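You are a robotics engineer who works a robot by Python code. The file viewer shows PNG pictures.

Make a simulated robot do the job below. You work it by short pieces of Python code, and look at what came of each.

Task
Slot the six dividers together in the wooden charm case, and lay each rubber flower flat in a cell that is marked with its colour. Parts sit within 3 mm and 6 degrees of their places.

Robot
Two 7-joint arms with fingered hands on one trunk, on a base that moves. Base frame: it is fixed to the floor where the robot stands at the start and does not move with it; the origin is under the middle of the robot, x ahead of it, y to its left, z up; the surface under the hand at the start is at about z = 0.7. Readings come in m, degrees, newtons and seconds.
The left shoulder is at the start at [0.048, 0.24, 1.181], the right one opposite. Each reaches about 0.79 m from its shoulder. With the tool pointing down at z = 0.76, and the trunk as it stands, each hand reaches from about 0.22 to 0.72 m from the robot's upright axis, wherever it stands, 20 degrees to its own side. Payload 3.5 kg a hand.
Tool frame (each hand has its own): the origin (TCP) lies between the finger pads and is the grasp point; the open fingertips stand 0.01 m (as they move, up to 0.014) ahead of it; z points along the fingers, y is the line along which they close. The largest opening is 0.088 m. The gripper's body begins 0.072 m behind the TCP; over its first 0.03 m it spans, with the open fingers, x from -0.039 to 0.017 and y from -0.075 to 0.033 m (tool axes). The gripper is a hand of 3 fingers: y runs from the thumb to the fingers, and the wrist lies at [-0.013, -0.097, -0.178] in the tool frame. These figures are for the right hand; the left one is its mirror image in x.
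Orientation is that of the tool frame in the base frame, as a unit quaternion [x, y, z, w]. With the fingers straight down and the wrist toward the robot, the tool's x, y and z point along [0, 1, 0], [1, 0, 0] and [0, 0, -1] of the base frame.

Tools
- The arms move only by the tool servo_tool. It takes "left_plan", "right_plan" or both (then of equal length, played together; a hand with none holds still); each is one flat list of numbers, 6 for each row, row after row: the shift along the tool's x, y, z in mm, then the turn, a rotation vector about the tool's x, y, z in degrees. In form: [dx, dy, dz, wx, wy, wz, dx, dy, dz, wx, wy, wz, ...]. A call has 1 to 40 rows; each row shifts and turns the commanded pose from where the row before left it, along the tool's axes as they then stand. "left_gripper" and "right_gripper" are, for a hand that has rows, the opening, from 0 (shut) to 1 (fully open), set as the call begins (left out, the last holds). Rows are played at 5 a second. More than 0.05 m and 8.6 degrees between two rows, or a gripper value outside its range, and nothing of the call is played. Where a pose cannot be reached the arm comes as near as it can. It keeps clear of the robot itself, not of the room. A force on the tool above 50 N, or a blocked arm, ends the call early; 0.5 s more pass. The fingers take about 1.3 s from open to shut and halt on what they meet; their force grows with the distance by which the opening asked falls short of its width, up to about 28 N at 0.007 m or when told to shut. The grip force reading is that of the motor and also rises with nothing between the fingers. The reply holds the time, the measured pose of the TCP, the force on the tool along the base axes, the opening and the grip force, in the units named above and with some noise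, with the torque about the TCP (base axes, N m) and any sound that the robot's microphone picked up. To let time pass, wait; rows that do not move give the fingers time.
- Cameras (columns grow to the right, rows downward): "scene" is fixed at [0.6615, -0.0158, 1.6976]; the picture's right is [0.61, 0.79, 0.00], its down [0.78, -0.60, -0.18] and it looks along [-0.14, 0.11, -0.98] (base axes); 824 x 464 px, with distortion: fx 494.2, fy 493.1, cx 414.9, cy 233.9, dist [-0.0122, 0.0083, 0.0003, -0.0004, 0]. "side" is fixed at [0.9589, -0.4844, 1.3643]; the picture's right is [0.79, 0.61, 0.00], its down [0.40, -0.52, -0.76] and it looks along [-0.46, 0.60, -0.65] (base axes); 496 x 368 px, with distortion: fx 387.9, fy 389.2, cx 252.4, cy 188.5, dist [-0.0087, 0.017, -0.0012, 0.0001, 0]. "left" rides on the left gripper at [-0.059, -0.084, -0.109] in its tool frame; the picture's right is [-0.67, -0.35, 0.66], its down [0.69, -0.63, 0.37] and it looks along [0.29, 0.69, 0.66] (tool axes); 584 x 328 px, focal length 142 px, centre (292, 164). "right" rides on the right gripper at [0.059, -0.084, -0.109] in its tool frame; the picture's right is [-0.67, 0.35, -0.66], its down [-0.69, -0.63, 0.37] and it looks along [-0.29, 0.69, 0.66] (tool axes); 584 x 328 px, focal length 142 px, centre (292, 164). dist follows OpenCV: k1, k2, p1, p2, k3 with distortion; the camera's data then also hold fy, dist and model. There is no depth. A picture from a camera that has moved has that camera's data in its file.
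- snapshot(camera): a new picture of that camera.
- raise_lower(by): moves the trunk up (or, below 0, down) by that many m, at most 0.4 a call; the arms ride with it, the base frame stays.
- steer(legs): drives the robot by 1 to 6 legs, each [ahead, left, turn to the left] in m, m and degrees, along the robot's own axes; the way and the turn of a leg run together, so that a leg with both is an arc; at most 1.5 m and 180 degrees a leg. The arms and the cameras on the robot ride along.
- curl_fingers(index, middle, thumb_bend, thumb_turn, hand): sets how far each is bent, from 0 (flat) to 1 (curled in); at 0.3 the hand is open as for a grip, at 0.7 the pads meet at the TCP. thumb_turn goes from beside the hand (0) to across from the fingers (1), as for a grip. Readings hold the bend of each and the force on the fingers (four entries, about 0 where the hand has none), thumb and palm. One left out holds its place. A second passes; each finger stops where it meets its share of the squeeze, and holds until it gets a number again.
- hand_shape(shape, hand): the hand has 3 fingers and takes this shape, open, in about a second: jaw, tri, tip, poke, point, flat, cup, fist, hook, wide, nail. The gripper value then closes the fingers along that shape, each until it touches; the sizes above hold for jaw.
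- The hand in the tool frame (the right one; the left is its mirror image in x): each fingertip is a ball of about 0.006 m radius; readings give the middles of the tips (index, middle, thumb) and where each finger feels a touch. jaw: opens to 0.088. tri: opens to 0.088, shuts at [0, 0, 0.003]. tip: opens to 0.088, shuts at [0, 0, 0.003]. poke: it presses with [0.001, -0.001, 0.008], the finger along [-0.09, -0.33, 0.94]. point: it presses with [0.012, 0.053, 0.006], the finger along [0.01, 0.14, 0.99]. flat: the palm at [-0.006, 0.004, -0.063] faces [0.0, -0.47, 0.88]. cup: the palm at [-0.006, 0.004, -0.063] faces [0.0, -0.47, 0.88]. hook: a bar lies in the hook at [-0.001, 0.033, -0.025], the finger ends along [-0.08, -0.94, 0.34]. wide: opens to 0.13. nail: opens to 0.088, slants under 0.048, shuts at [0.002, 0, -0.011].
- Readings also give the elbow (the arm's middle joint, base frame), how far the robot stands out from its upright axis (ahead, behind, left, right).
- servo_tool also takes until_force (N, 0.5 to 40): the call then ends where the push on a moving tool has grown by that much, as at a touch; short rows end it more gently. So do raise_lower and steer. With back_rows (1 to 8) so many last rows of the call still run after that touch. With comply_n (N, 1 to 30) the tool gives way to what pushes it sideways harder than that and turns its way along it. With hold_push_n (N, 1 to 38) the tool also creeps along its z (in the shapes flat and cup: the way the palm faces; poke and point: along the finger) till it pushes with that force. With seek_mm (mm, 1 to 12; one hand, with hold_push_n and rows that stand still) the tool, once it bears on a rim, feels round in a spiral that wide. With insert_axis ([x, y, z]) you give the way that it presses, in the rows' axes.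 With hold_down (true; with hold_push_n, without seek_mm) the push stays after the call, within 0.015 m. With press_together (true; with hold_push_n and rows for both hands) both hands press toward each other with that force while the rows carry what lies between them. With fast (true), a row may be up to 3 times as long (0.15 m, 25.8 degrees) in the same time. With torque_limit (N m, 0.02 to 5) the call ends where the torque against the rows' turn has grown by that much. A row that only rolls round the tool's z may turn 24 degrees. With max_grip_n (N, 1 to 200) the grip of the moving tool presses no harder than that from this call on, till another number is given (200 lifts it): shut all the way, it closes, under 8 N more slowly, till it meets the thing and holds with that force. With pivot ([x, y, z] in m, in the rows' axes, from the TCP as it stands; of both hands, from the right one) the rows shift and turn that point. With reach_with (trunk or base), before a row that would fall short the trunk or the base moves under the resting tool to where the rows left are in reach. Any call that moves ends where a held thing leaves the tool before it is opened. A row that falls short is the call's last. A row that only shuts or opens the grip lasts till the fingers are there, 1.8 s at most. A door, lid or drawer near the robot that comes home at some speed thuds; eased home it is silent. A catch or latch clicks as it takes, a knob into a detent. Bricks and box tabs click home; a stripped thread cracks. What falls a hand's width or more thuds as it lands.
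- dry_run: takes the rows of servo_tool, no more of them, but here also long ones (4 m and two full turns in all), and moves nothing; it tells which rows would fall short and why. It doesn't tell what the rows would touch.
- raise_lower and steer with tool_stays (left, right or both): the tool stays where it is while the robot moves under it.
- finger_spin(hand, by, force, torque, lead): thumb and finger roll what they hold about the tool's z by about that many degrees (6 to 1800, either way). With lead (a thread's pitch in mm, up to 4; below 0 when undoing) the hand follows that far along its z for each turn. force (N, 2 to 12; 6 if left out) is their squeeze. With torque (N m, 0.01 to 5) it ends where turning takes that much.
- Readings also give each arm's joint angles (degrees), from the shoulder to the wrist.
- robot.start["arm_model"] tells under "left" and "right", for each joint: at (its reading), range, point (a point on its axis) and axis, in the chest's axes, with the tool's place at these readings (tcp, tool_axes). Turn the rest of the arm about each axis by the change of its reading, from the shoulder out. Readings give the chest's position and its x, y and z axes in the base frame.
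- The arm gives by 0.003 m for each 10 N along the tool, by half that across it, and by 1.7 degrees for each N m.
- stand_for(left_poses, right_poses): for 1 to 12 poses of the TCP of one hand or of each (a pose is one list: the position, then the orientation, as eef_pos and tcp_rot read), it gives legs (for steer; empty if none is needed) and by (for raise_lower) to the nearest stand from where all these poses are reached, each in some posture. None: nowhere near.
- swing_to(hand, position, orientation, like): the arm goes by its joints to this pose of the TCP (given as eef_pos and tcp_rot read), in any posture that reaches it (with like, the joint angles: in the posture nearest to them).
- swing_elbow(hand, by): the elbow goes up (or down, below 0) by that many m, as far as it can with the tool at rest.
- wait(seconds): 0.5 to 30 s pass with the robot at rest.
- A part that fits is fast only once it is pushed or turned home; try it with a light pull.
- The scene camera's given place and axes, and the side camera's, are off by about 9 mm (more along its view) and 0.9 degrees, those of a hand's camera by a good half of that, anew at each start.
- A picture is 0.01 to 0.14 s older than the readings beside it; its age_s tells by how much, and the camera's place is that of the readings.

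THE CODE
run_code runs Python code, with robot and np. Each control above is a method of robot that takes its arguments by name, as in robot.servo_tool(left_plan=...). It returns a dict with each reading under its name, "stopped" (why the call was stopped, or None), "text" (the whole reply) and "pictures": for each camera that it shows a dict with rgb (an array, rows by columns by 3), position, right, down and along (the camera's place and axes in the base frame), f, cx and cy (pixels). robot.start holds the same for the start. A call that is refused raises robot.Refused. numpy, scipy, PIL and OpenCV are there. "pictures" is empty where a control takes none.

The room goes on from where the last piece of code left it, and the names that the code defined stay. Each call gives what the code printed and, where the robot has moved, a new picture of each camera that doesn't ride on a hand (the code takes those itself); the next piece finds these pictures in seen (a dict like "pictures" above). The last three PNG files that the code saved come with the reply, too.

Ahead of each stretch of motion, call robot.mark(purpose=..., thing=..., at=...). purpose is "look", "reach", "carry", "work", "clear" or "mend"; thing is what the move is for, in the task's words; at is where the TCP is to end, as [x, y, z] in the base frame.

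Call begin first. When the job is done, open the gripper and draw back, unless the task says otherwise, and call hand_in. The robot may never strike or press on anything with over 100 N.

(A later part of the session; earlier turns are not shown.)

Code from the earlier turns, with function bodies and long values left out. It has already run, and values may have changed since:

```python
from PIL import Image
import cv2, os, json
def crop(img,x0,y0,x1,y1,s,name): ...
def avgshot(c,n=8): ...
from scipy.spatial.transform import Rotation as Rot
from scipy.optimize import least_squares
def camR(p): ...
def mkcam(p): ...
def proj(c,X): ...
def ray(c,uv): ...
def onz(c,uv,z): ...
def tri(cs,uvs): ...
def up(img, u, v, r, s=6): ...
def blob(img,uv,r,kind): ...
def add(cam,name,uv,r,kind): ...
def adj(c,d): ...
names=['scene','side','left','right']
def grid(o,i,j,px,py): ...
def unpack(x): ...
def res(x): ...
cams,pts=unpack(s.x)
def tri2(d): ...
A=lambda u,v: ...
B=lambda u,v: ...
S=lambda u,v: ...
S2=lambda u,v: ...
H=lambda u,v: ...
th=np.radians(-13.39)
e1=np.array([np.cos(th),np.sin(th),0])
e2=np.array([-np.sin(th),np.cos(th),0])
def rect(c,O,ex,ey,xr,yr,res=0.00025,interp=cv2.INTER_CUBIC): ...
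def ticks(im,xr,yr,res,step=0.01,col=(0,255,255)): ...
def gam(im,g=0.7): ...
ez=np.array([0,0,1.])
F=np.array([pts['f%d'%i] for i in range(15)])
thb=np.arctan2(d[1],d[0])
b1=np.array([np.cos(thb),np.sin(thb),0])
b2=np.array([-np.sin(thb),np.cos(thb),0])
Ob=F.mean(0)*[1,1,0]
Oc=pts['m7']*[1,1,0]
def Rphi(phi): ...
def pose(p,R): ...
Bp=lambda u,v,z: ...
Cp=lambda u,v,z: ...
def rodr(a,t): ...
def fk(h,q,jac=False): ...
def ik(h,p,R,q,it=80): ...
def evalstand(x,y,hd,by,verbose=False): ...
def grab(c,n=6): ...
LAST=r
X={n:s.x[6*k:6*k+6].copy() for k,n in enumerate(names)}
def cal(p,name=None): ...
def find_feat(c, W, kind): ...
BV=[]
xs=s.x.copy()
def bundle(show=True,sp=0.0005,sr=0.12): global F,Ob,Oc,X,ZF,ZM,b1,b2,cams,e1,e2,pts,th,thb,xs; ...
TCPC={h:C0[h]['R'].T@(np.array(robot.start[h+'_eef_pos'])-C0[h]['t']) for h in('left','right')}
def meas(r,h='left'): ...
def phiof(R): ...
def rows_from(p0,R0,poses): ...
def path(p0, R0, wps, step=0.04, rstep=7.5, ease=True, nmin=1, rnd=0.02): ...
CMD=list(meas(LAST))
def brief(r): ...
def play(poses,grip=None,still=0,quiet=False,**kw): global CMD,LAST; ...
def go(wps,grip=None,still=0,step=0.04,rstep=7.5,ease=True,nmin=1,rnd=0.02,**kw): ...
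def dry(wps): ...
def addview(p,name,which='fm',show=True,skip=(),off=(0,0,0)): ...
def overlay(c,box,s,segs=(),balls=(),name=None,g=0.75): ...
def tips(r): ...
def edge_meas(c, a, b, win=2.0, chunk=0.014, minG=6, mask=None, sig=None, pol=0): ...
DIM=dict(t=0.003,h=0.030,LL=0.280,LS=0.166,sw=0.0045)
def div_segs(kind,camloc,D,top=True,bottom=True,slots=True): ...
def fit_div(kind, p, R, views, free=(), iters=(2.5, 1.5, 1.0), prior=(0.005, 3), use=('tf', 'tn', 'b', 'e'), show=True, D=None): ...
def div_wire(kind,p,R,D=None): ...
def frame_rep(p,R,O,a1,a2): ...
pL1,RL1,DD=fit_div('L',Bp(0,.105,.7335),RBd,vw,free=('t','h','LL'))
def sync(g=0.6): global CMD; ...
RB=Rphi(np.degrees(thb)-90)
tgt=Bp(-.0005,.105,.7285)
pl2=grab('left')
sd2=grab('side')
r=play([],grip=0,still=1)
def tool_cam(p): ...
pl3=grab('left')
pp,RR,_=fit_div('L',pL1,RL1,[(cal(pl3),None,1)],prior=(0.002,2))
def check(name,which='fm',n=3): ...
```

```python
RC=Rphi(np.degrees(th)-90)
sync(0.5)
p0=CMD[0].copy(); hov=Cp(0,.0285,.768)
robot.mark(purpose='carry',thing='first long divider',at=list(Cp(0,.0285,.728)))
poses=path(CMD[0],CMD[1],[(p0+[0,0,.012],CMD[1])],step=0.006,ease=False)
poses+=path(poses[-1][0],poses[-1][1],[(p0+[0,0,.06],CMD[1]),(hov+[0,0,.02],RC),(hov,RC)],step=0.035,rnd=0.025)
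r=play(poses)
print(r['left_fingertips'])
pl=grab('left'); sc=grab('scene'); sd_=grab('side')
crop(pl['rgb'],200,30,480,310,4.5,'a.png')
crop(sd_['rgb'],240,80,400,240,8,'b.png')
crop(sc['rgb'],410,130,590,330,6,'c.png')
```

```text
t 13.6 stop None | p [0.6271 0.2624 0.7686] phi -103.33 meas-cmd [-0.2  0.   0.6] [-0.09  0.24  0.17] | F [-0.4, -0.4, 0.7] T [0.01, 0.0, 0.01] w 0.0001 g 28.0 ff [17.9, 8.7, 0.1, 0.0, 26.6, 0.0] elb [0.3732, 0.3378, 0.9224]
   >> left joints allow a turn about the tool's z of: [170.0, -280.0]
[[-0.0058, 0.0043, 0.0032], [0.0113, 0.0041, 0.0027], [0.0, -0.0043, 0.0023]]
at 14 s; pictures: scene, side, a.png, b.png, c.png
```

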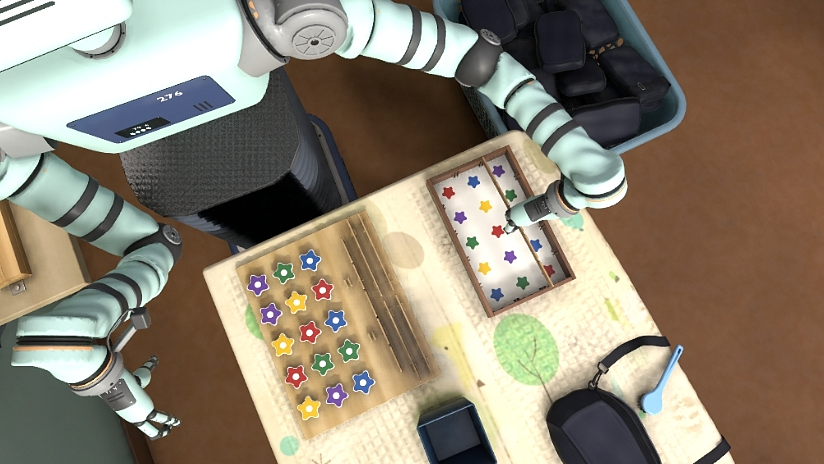

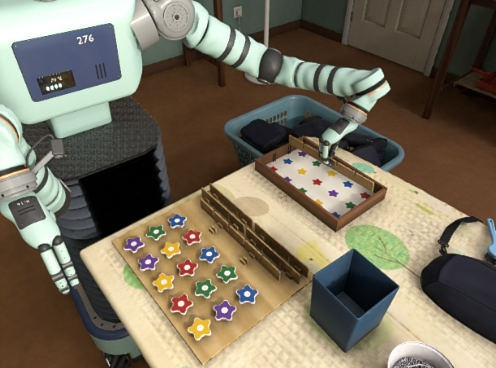

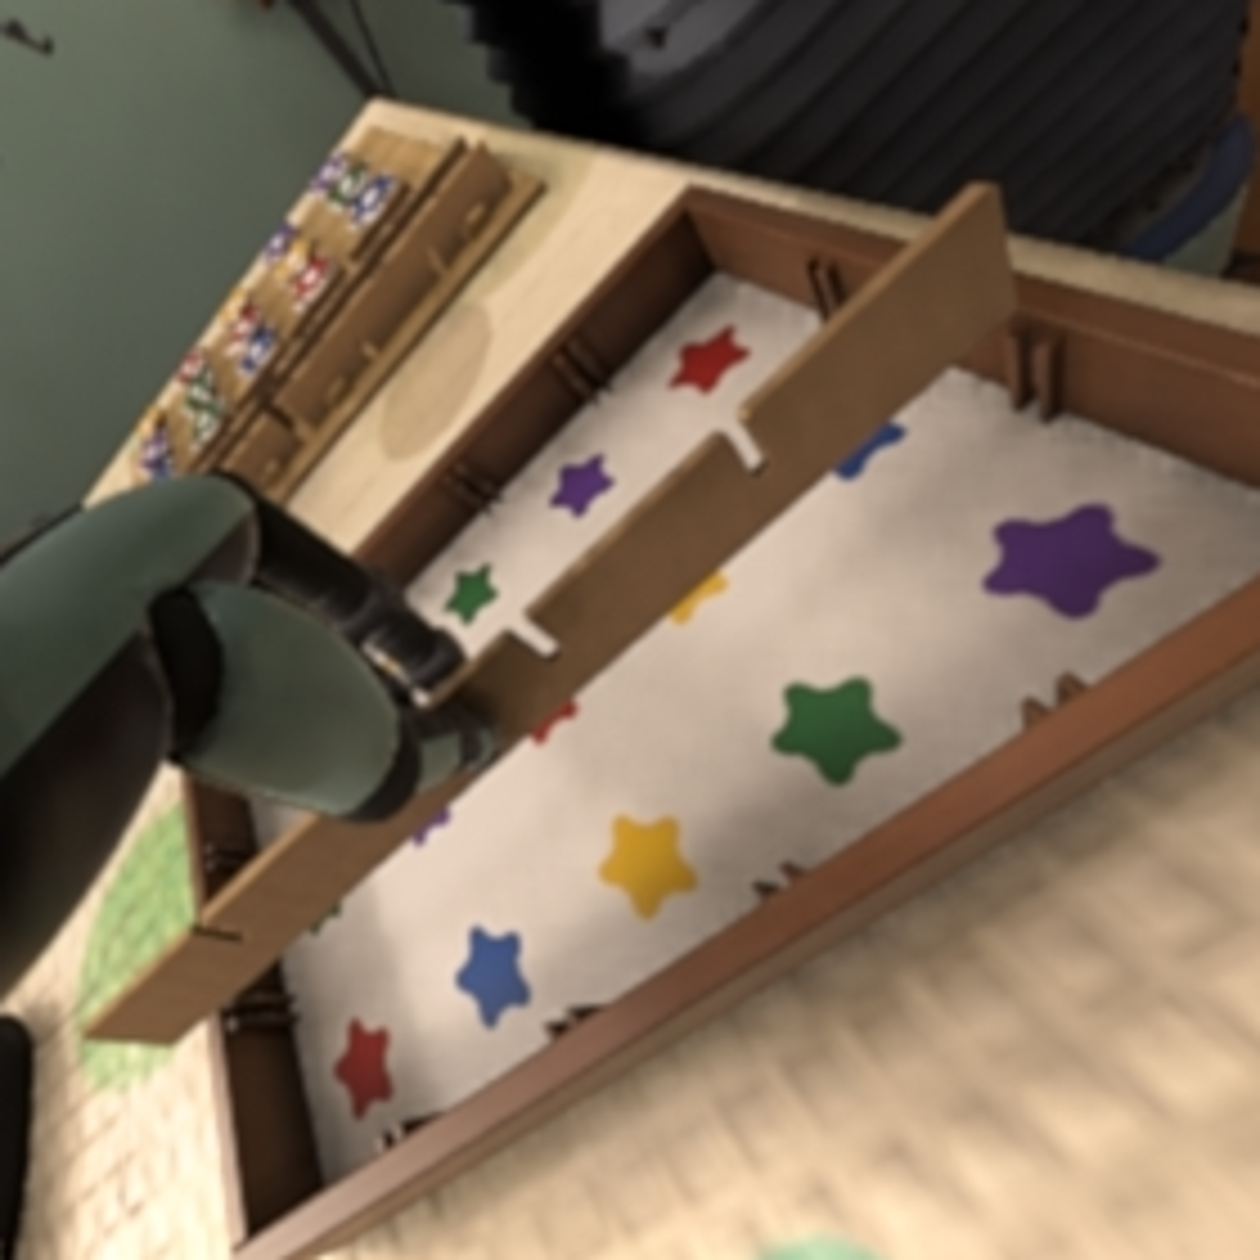

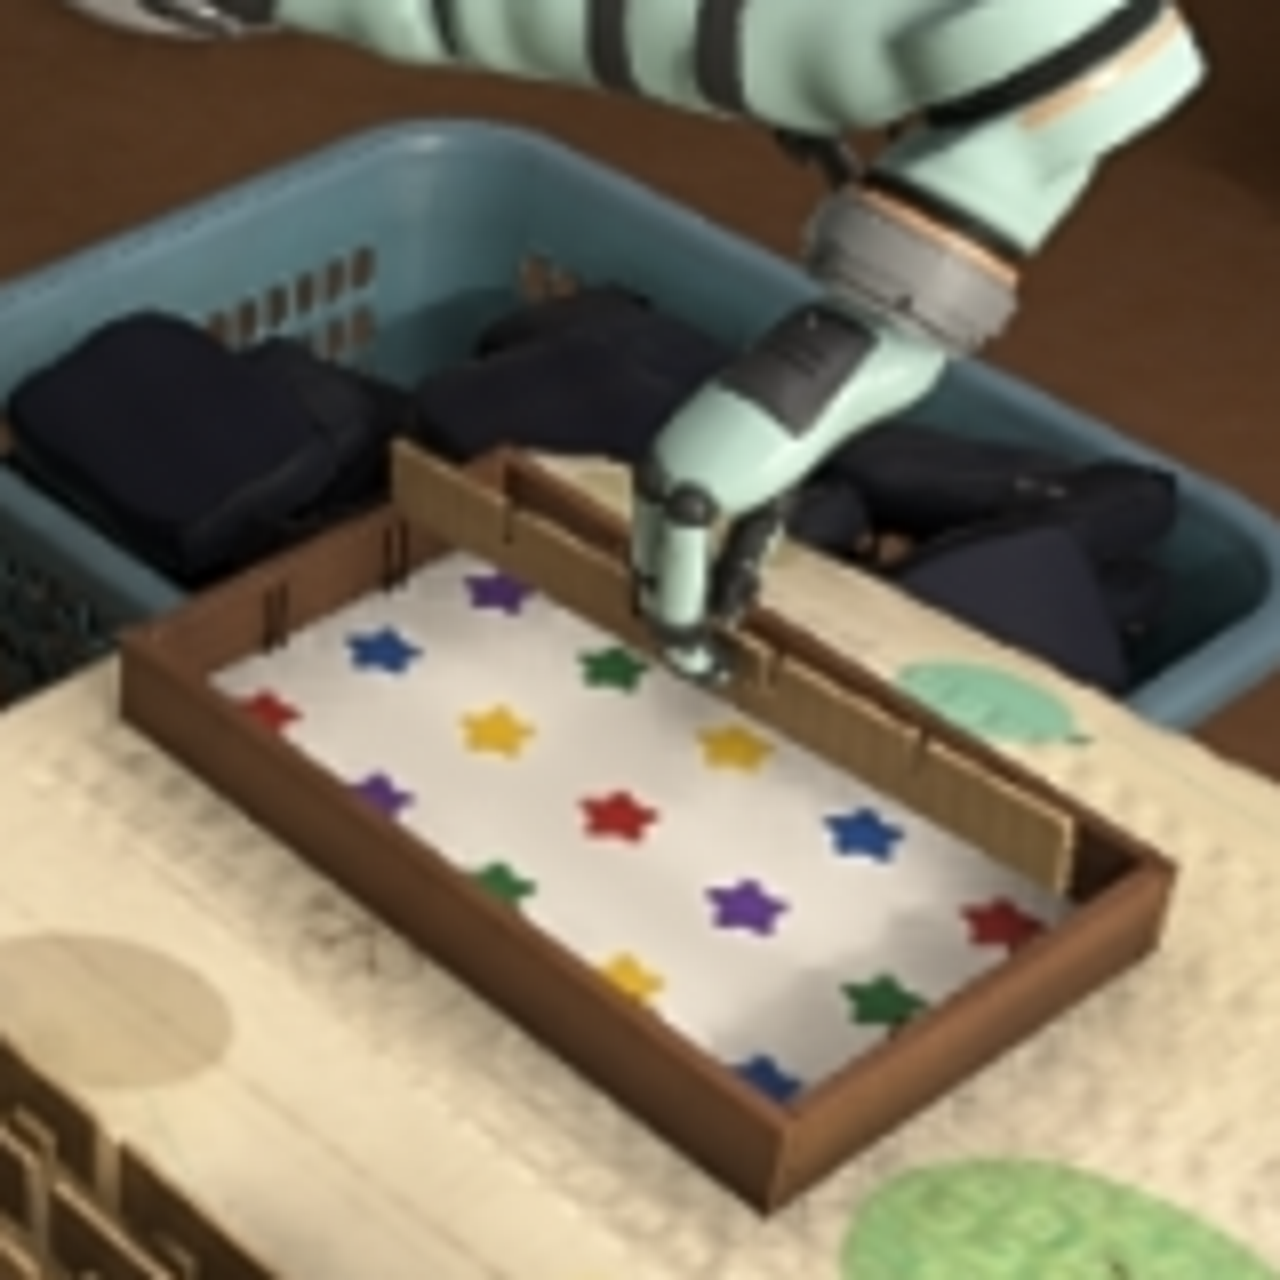

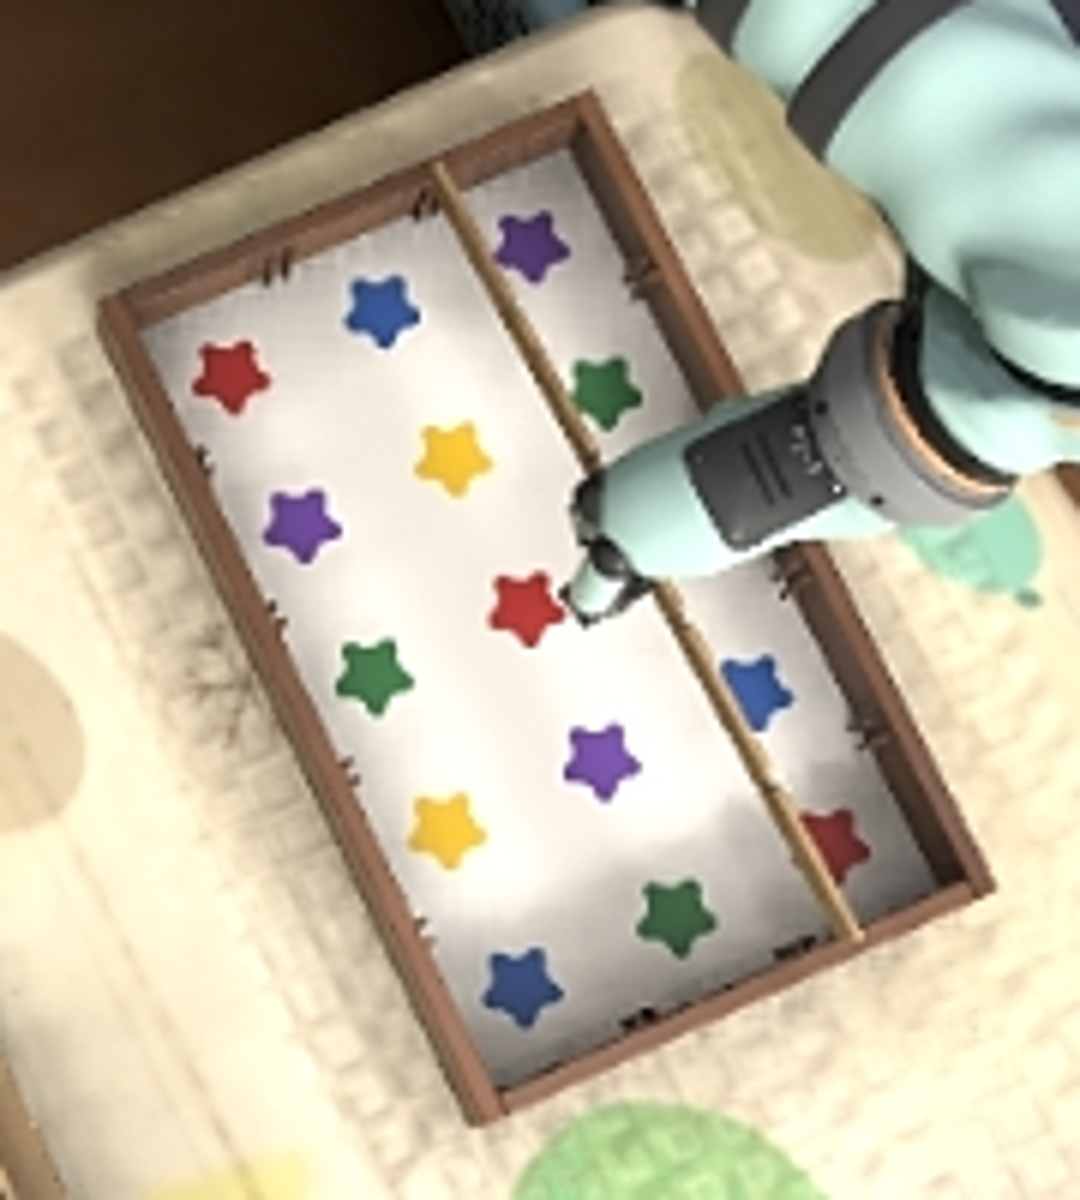

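```python
addview(pl,'left',which='m')
def bundle(show=True,sp=0.0006,sr=0.1):
    global xs,pts,cams,X,Oc,Ob,e1,e2,b1,b2,th,thb,F,ZF,ZM
    hv=[i for i,v in enumerate(BV) if v['name'] in('left','right')]
    def rs(x):
        _,pp=unpack(x); r=[]
        for i,v in enumerate(BV):
            k=names.index(v['name']); c=v['c']
            if i in hv:
                d=x[60+6*hv.index(i):66+6*hv.index(i)]
                c=noisy(c,d,v['name']); r+=[d[:3]/np.radians(sr),d[3:]/sp]
            c=adj(c,x[6*k:6*k+6])
            r.append(((proj(c,np.array([pp[n] for n in v['o']]))-np.array(list(v['o'].values())))/0.10).ravel())
        for k,n in enumerate(names):
            sc=1 if k<2 else .55
            r+=[x[6*k:6*k+3]/(np.radians(.55)*sc),x[6*k+3:6*k+6]/(np.array([.004,.004,.009])*sc)]
        r.append([(x[28]-.057)/0.00003])
        return np.concatenate(r)
    x0=np.r_[xs,np.zeros(60+6*len(hv)-len(xs))]
    so=least_squares(rs,x0,loss='soft_l1',x_scale=0.001,max_nfev=30); xs=so.x
    cams,pts=unpack(xs); X={n:xs[6*k:6*k+6].copy() for k,n in enumerate(names)}
    sd=np.sqrt(np.diag(np.linalg.inv(so.jac.T@so.jac)))
    th=xs[27]; e1=np.array([np.cos(th),np.sin(th),0]); e2=np.array([-np.sin(th),np.cos(th),0]); Oc=pts['m7']*[1,1,0]
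    F=np.array([pts['f%d'%i] for i in range(15)]); d=(F[12:]-F[:3]).mean(0); thb=np.arctan2(d[1],d[0])
    b1=np.array([np.cos(thb),np.sin(thb),0]); b2=np.array([-np.sin(thb),np.cos(thb),0]); Ob=F.mean(0)*[1,1,0]; ZF=xs[29]; ZM=xs[26]
    if show:
        for k,n in enumerate(names): print(n,np.degrees(X[n][:3]),X[n][3:]*1e3)
        print('case',xs[24:27],np.degrees(th),'pitch',xs[28],'sd',sd[24:30]*1e3); print('board',Ob,np.degrees(thb),ZF,np.linalg.norm(d)/4)
        for j,i in enumerate(hv): print(i,BV[i]['name'],np.round(np.degrees(xs[60+6*j:63+6*j]),2),np.round(xs[63+6*j:66+6*j]*1e3,2))
def noisy(c,d,name):
    tcp=c['t']+c['R']@TCPC[name]; Rn=Rot.from_rotvec(d[:3]).as_matrix()
    c=dict(c); c['R']=Rn@c['R']; c['t']=tcp+Rn@(c['t']-tcp)+d[3:]; return c
bundle()
def locate(p,which='m',skip=(),show=True):
    c0=mkcam(p); c=cal(p); o={}
    for n,W in pts.items():
        if n[0] not in which or n in skip: continue
        f=find_feat(c,W,n[0])
        if f is not None: f=find_feat(c,f[1],n[0])
        if f is not None: o[n]=f[0]
    if not o: return c,np.zeros(6)
    W=np.array([pts[n] for n in o]); q=np.array(list(o.values()))
    def rs(d): return np.r_[((proj(adj(noisy(c0,d,p['name']),X[p['name']]),W)-q)/0.1).ravel(),d[:3]/np.radians(0.1),d[3:]/0.0006]
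    so=least_squares(rs,np.zeros(6),loss='soft_l1',x_scale=.001); d=so.x
    if show: print('locate',len(o),np.round(np.degrees(d[:3]),2),np.round(d[3:]*1e3,2),'rms px %.2f'%(np.sqrt(np.mean(so.fun[:-6]**2))*.1))
    return adj(noisy(c0,d,p['name']),X[p['name']]),d
cl,dl=locate(pl); cs=cal(sc); cd=cal(sd_)
hp=lambda u,v:np.array([u,v])/4.5+[200,30]-.5
sp_=lambda u,v:np.array([u,v])/8+[240,80]-.5
cp=lambda u,v:np.array([u,v])/6+[410,130]-.5
n_=tri([cl,cd,cs],[hp(986,183),sp_(395,438),cp(439,166)]); f_=tri([cl,cd,cs],[hp(84,1030),sp_(1072,818),cp(858,937)])
RCs=np.array([e1,e2,ez]).T
print(RCs.T@(n_-Oc),RCs.T@(f_-Oc))
def pose_from_ends(n_,f_):
    x=(f_-n_)/np.linalg.norm(f_-n_); y=np.cross(ez,x); y/=np.linalg.norm(y); return (n_+f_)/2,np.array([x,y,np.cross(x,y)]).T
pd,Rd=pose_from_ends(n_,f_)
def handmask(c,r,pad=0):
    # coarse mask of the hand in a fixed camera
    p,R=meas(r); m=np.zeros(c['rgb'].shape[:2],np.uint8)
    for loc,rad in [((0,0,0),.02),((0,.02,-.015),.022),((0,.025,-.04),.025),((0,0,-.07),.04),((0,-.03,-.04),.025),((0,-.03,-.1),.045),((0,-.06,-.13),.05),((0,-.097,-.178),.06),((0,-.11,-.23),.06)]:
        W=p+R@np.array(loc); q=proj(c,W)[0]; cv2.circle(m,(int(q[0]),int(q[1])),int(c['f']*(rad+pad)/np.linalg.norm(W-c['t'])),1,-1)
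    return m>0
HM=np.zeros((328,584),np.uint8); cv2.fillPoly(HM,[np.array([(0,120),(200,140),(250,132),(285,155),(306,175),(313,197),(300,208),(280,217),(240,205),(200,260),(190,328),(0,328)])],1); HM=HM>0
vw=[(cl,HM,1),(cd,handmask(cd,LAST),.8,('tf','b','e')),(cs,handmask(cs,LAST),.8,('tf','b'))]
pd,Rd,_=fit_div('L',pd,Rd,vw,iters=(3,2,1.5,1)); print(frame_rep(pd,Rd,Oc,e1,e2))
overlay(cl,(200,30,480,310),4.5,div_wire('L',pd,Rd),name='a.png')
overlay(cd,(270,120,400,210),10,div_wire('L',pd,Rd),name='b.png')
overlay(cs,(460,140,580,300),8,div_wire('L',pd,Rd),name='c.png')
```

```text
left ['m0', 'm2', 'm3', 'm5', 'm6', 'm8', 'm11', 'm14'] [ -1.8549   0.5363 380.16  ] [ 0.3891  0.5585 20.9271]
scene [ 0.1617 -0.2279 -0.1701] [10.9319  6.7678 15.9098]
side [-0.8043 -0.0569 -0.3474] [ 0.4946  0.138  -4.6094]
left [-0.2423 -0.0061 -0.1486] [-3.2589  0.5021  1.2002]
right [-0.2356  0.0086 -0.2223] [-0.9855 -4.877   3.047 ]
case [0.6196 0.2347 0.7018] -13.360821877721882 pitch 0.057011742301306186 sd [0.6125 0.505  2.4797 1.9046 0.0324 2.4369]
board [ 0.5554 -0.1804  0.    ] -12.18026315294465 0.7165041088442472 0.06405174492978034
2 left [ 0.03 -0.03  0.01] [-0.11  0.1   0.03]
3 right [-0.03  0.04 -0.03] [-0.46  0.12 -0.06]
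4 left [-0.01  0.02 -0.03] [ 0.19 -0.11 -1.2 ]
5 right [-0.01 -0.   -0.04] [-0.02 -0.74  0.22]
6 left [-0.01  0.    0.16] [-0.22  0.17 -0.21]
7 right [ 0.01 -0.01  0.07] [ 0.77  0.46 -0.17]
8 left [ 0.    0.01 -0.01] [0.22 0.54 0.06]
9 left [-0.04  0.02 -0.02] [-0.37  0.03  1.02]
10 left [-0.03  0.02 -0.05] [-0.43 -0.05  1.01]
11 left [ 0.2  -0.05  0.03] [ 0.51 -1.58 -0.39]
locate 6 [ 0.07 -0.06  0.04] [ 0.45 -1.46 -0.32] rms px 0.17
[-0.1365  0.0221  0.7692] [0.1409 0.0302 0.778 ]
 |v0 tf:10 -0.12~0.49 tn:12 -0.01~0.12 b:11 -0.08~0.11 e:2 -0.14~0.45  |v1 tf:12 0.01~0.07 b:14 -0.07~0.07 e:4 -0.04~0.41  |v2 tf:12 -0.07~0.08 b:13 0.23~0.05 
   sd [0.38 0.09 0.11] [0.26 0.07 0.05] {}
(array([  2.06,  26.32, 773.73]), array([ 6.37, -2.  ,  1.66]))
at 14 s; pictures: a.png, b.png, c.png
```

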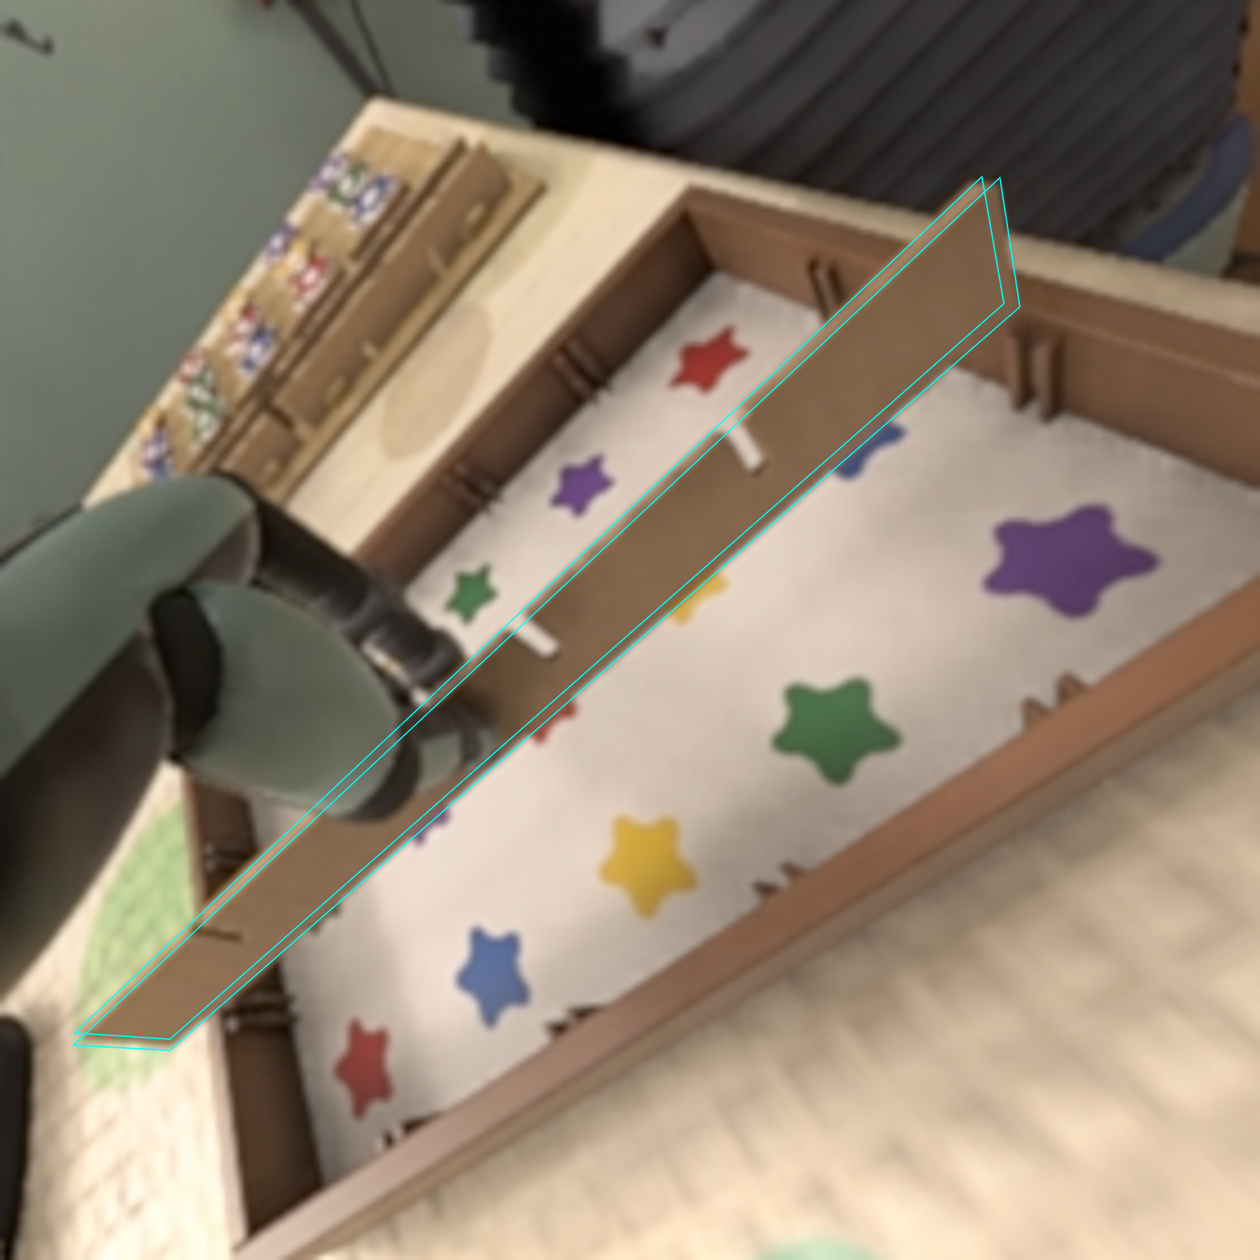

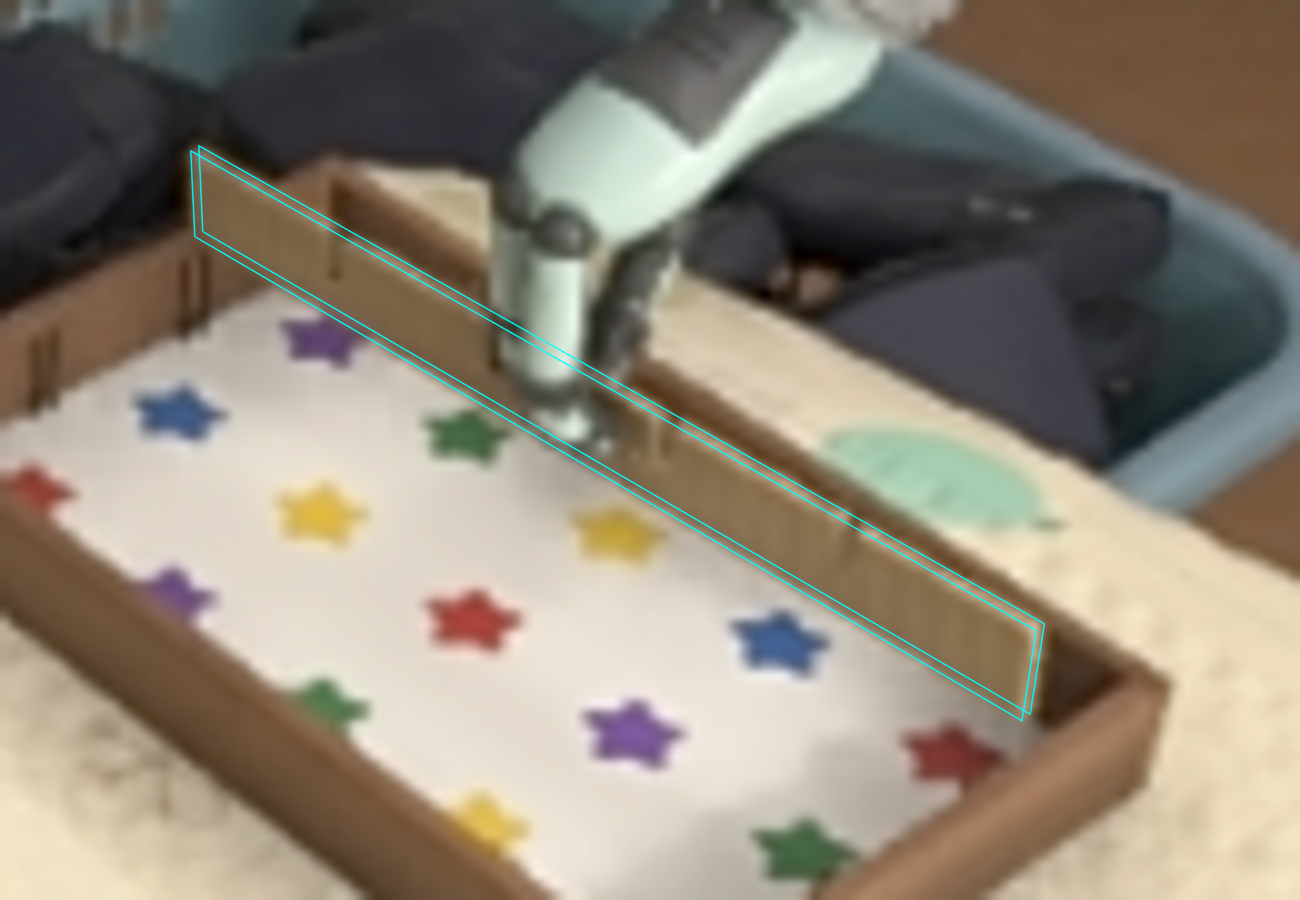

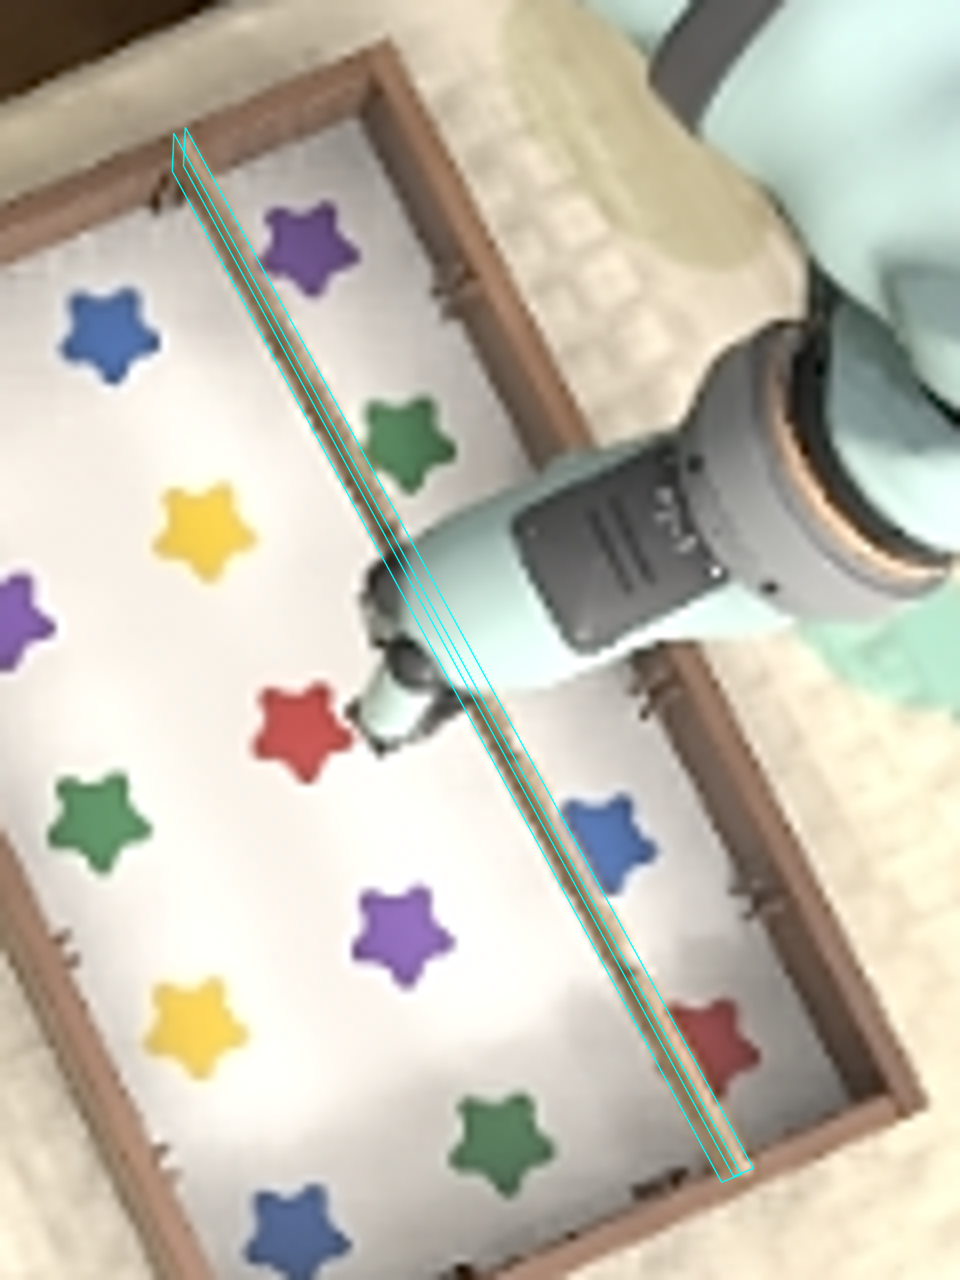

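```python
xr=(-.15,.15); yr=(-.036,.008)
ims=[ticks(gam(rect(cl,pd+Rd[:,1]*.0015,Rd[:,0],Rd[:,2],xr,yr,.0002)),xr,yr,.0002),ticks(gam(rect(cd,pd-Rd[:,1]*.0015,Rd[:,0],Rd[:,2],xr,yr,.0002)),xr,yr,.0002)]
yr=(.695,.74)
ims+=[ticks(gam(rect(c,Oc+e2*v,e1,ez,xr,yr,.0002),.55),xr,yr,.0002) for c,v in[(cl,-.081),(cams['right'],.081),(cams['side'],.081)]]
Image.fromarray(np.vstack(ims)).save('a.png')
xr=(-.045,.045)
ims=[np.hstack([ticks(gam(rect(c,Oc+e1*u,e2,ez,xr,yr,.000125),.55),xr,yr,.000125) for u in us]) for c,us in[(cl,(-.141,-.138)),(cl,(.141,.138)),(cams['side'],(-.141,-.138))]]
Image.fromarray(np.vstack(ims)).save('b.png')
xr=(-.16,.16); yr=(-.1,.1)
Image.fromarray(np.vstack([ticks(gam(rect(cl,Oc+ez*z,e1,e2,xr,yr,.00025)),xr,yr,.00025) for z in [ZM,0.732]])).save('c.png')
```

```text
at 14 s; pictures: a.png, b.png, c.png
```

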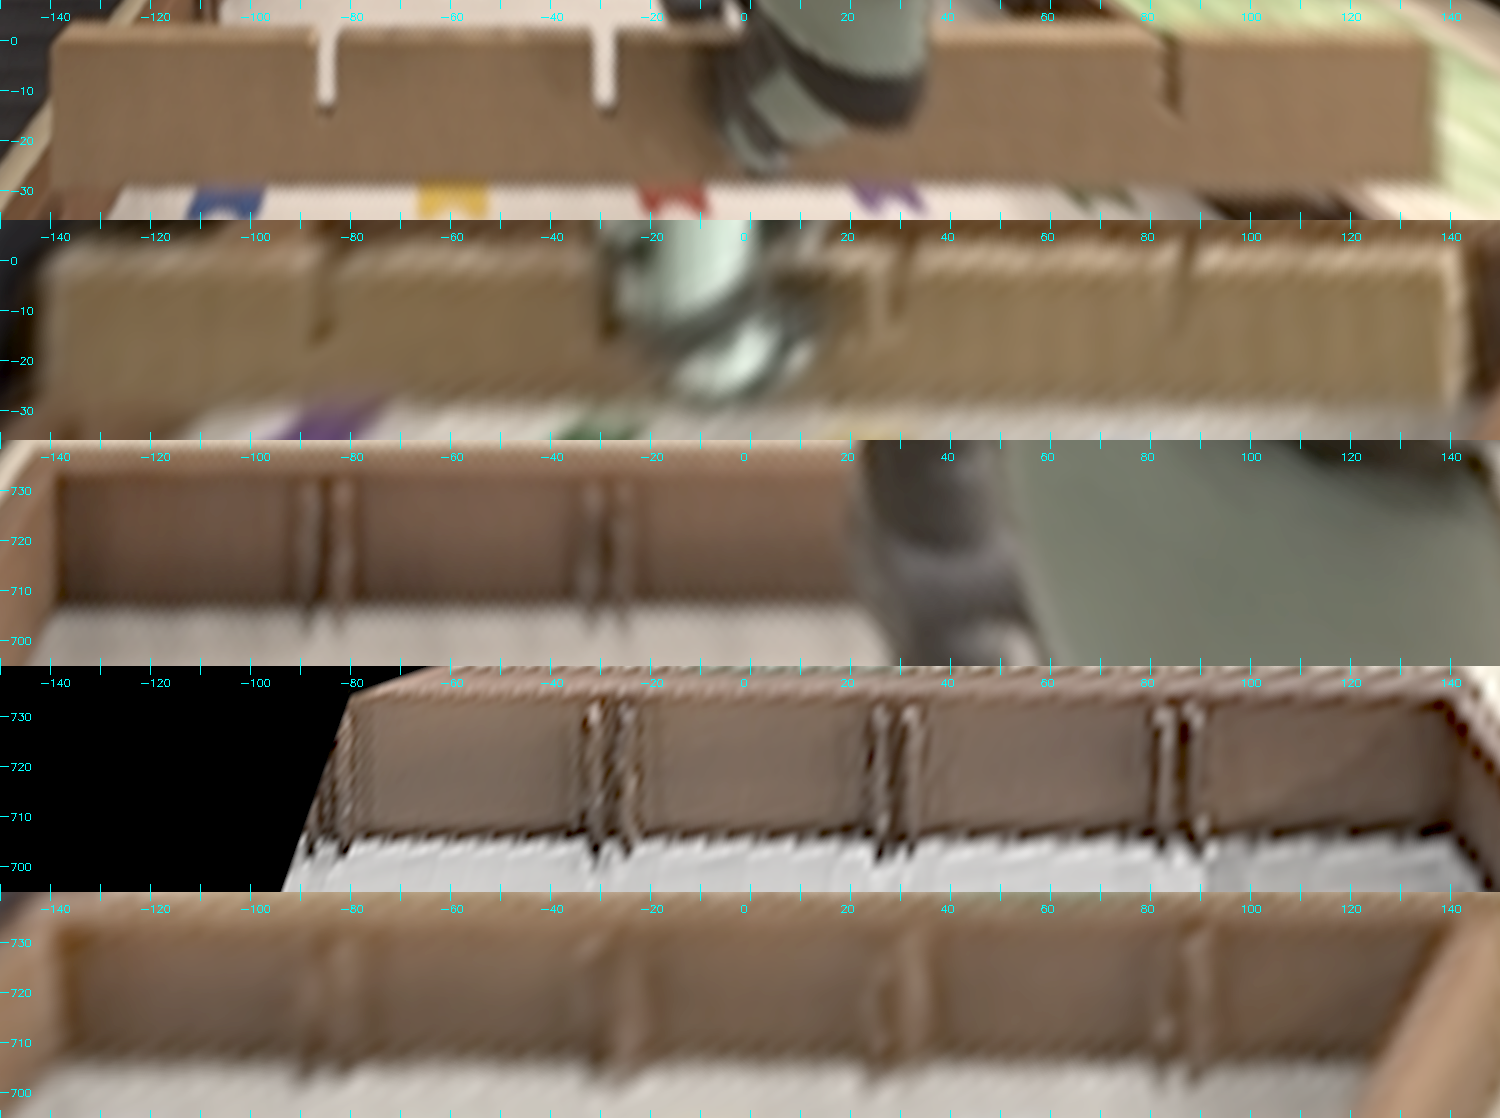

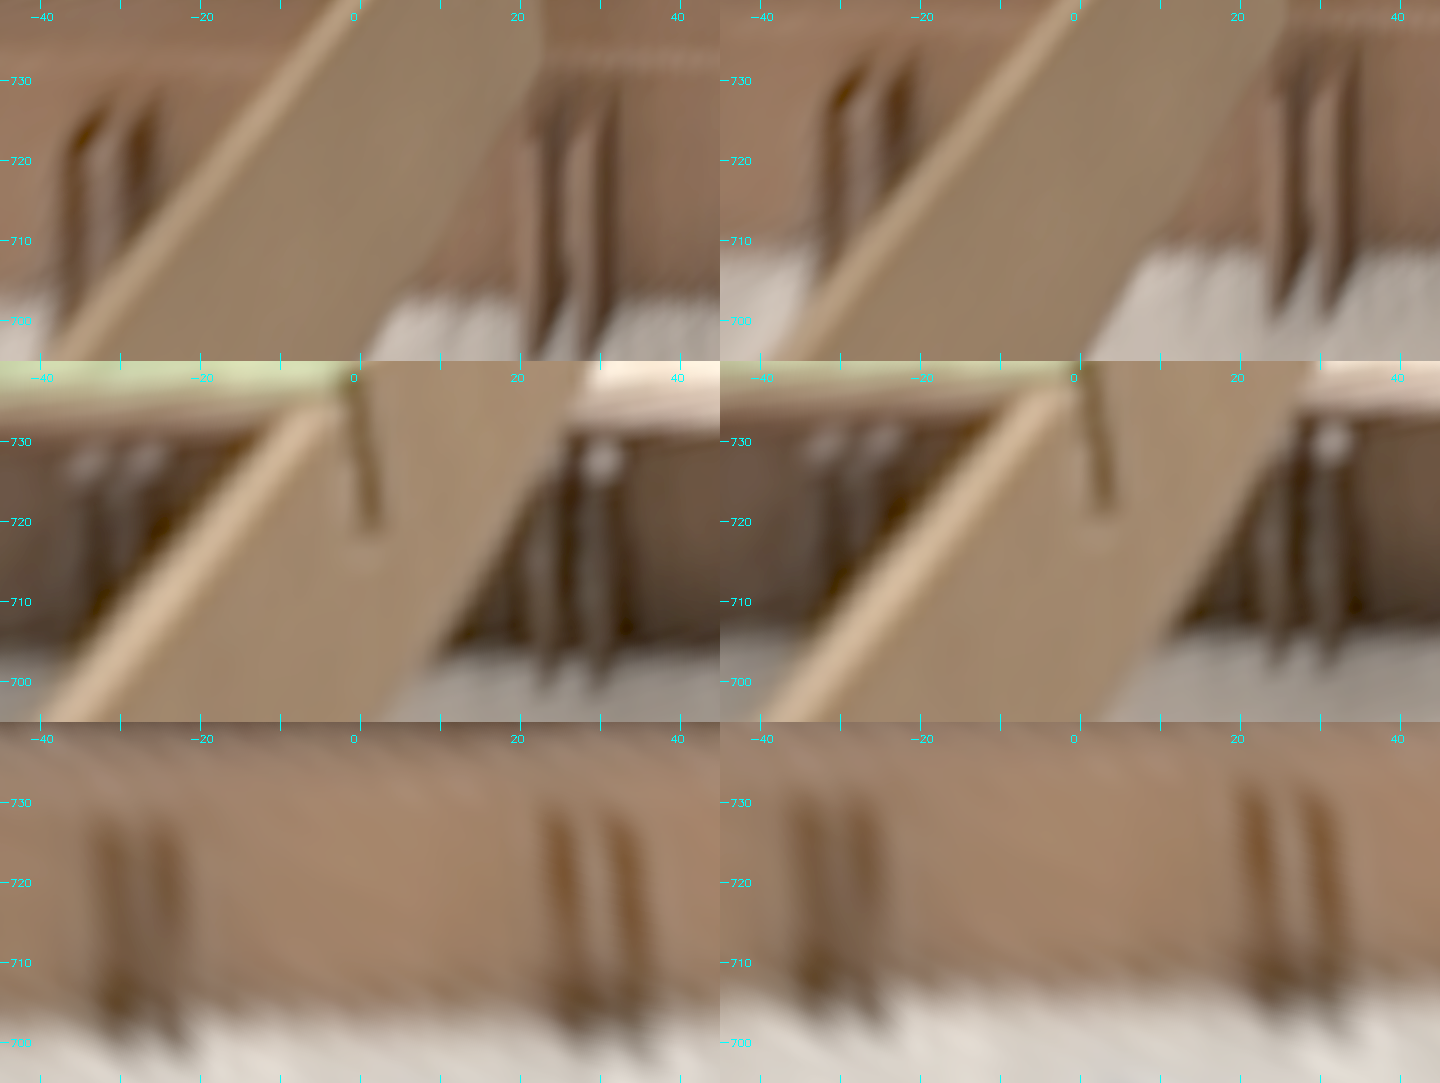

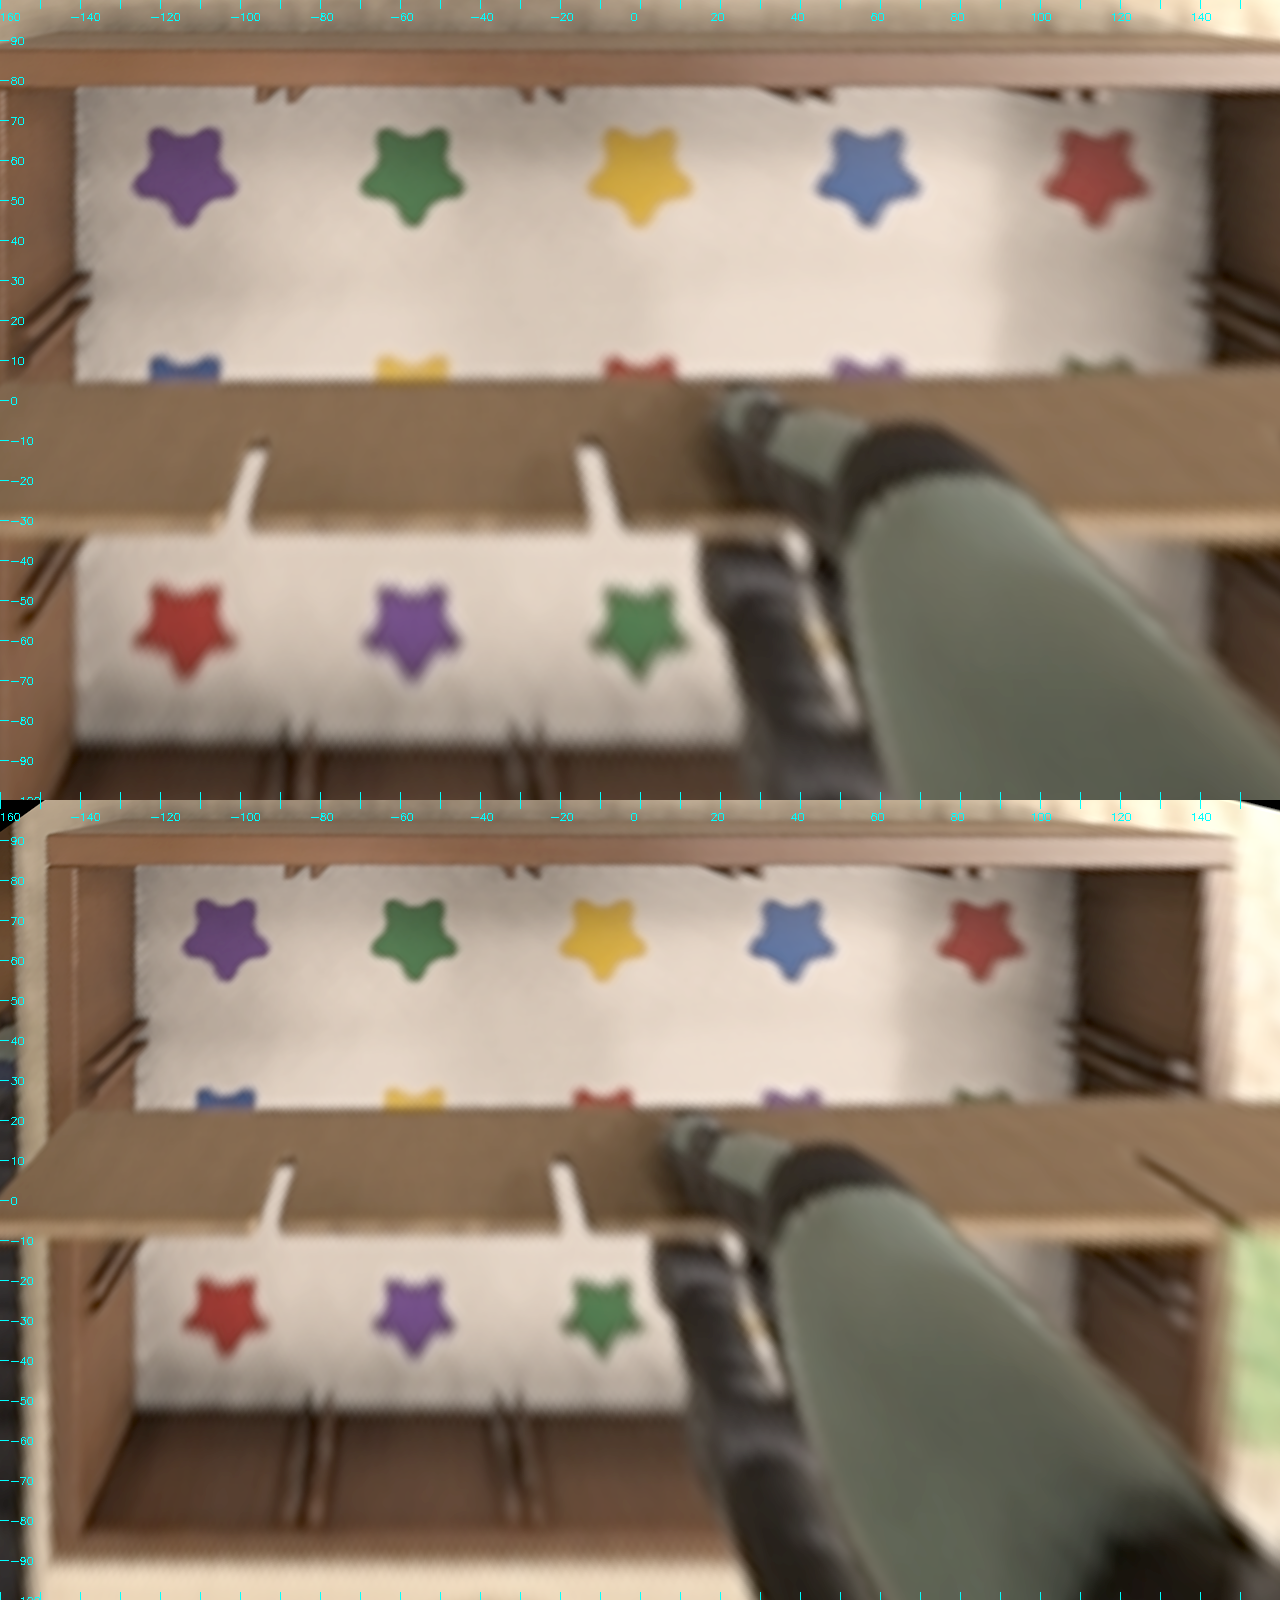

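```python
def div_segs(kind,camloc,D,top=True,bottom=True,slots=True):
    L=D['LL'] if kind=='L' else D['LS']; t=D['t']; h=D['h']; s=np.sign(camloc[1]); v=lambda *a:np.array(a,float)
    sl=[-.0855,-.0285,.0285,.0855] if kind=='L' else [-.0285,.0285]
    cuts=[-L/2]+sl+[L/2]; sg=[]
    for x0,x1 in zip(cuts[:-1],cuts[1:]):
        x0+=.005;x1-=.005
        sg.append(('tf',v(x0,-s*t/2,0),v(x1,-s*t/2,0))); sg.append(('tn',v(x0,s*t/2,0),v(x1,s*t/2,0)))
        if bottom: sg.append(('b',v(x0,s*t/2,-h),v(x1,s*t/2,-h)))
    for e in(-1,1):
        y=-s*t/2 if camloc[0]*e>L/2 else s*t/2
        for z0,z1 in((-.003,-.011),(-.011,-.019),(-.019,-.027)): sg.append(('e',v(e*L/2,y,z0),v(e*L/2,y,z1)))
    for xs_ in sl:
        if abs(camloc[0]-xs_)/abs(camloc[1])>0.6: continue
        for e in(-1,1):
            xw=xs_+e*D['sw']/2; y=-s*t/2 if (camloc[0]-xw)*(-e)>0 else s*t/2
            for z0,z1 in (((-.002,-.006),(-.006,-.010)) if kind=='L' else ((-.018,-.022),(-.022,-.026))): sg.append(('s',v(xw,y,z0),v(xw,y,z1)))
    return sg
ALL=('tf','tn','b','e','s')
vw=[(cl,HM,1,ALL),(cd,handmask(cd,LAST),.8,('tf','b','e')),(cs,handmask(cs,LAST),.8,('tf','b'))]
p_,R_,D_=fit_div('L',pd,Rd,vw,iters=(1.5,1,1),free=('LL','sw','h')); print(frame_rep(p_,R_,Oc,e1,e2))
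p_,R_,D_=fit_div('L',pd,Rd,vw[:1],iters=(1.5,1,1),free=('LL','sw','h')); print(frame_rep(p_,R_,Oc,e1,e2))
p_,R_,D_=fit_div('L',pd,Rd,vw[1:],iters=(1.5,1,1),free=('LL',)); print(frame_rep(p_,R_,Oc,e1,e2))
for n,W in pts.items():
    if n[0]=='m':
        f=find_feat(cl,W,'m')
        if f is not None: print(n,np.round(RCs.T@(f[1]-W)*1e3,2),round(f[2]))
```

```text
|v0 tf:8 -0.20~0.54 tn:10 0.00~0.07 b:11 -0.03~0.11 e:3 0.01~0.30  |v1 tf:10 0.09~0.10 b:12 -0.08~0.05 e:6 -0.03~0.51  |v2 tf:9 -0.00~0.07 b:11 0.24~0.06 
   sd [0.13 0.12 0.14] [0.37 0.07 0.06] {'LL': np.float64(280.36), 'sw': np.float64(4.25), 'h': np.float64(29.46)}
(array([  2.14,  26.21, 773.52]), array([ 6.64, -2.05,  1.7 ]))
 |v0 tf:9 -0.00~0.57 tn:10 -0.02~0.06 b:12 0.01~0.11 e:5 0.01~0.17 
   sd [0.14 0.37 0.39] [1.47 0.11 0.09] {'LL': np.float64(280.74), 'sw': np.float64(4.5), 'h': np.float64(29.66)}
(array([  1.97,  25.4 , 772.46]), array([ 6.62, -1.86,  1.57]))
 |v0 tf:10 0.11~0.05 b:12 -0.09~0.07 e:6 0.01~0.15  |v1 tf:10 -0.08~0.09 b:11 0.07~0.08 
   sd [0.5  0.2  0.41] [0.44 0.26 0.1 ] {'LL': np.float64(282.61)}
(array([  1.71,  26.32, 773.33]), array([ 7.25, -2.01,  1.67]))
m0 [ 0.02 -0.33  0.  ] 359
m2 [-0.01  0.01  0.  ] 394
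m5 [0.22 0.2  0.  ] 408
m8 [-0.39  0.26  0.  ] 395
m11 [-0.29 -0.18  0.  ] 373
m14 [ 0.27 -0.09  0.  ] 386
at 14 s; pictures: none, as the robot has not moved
```

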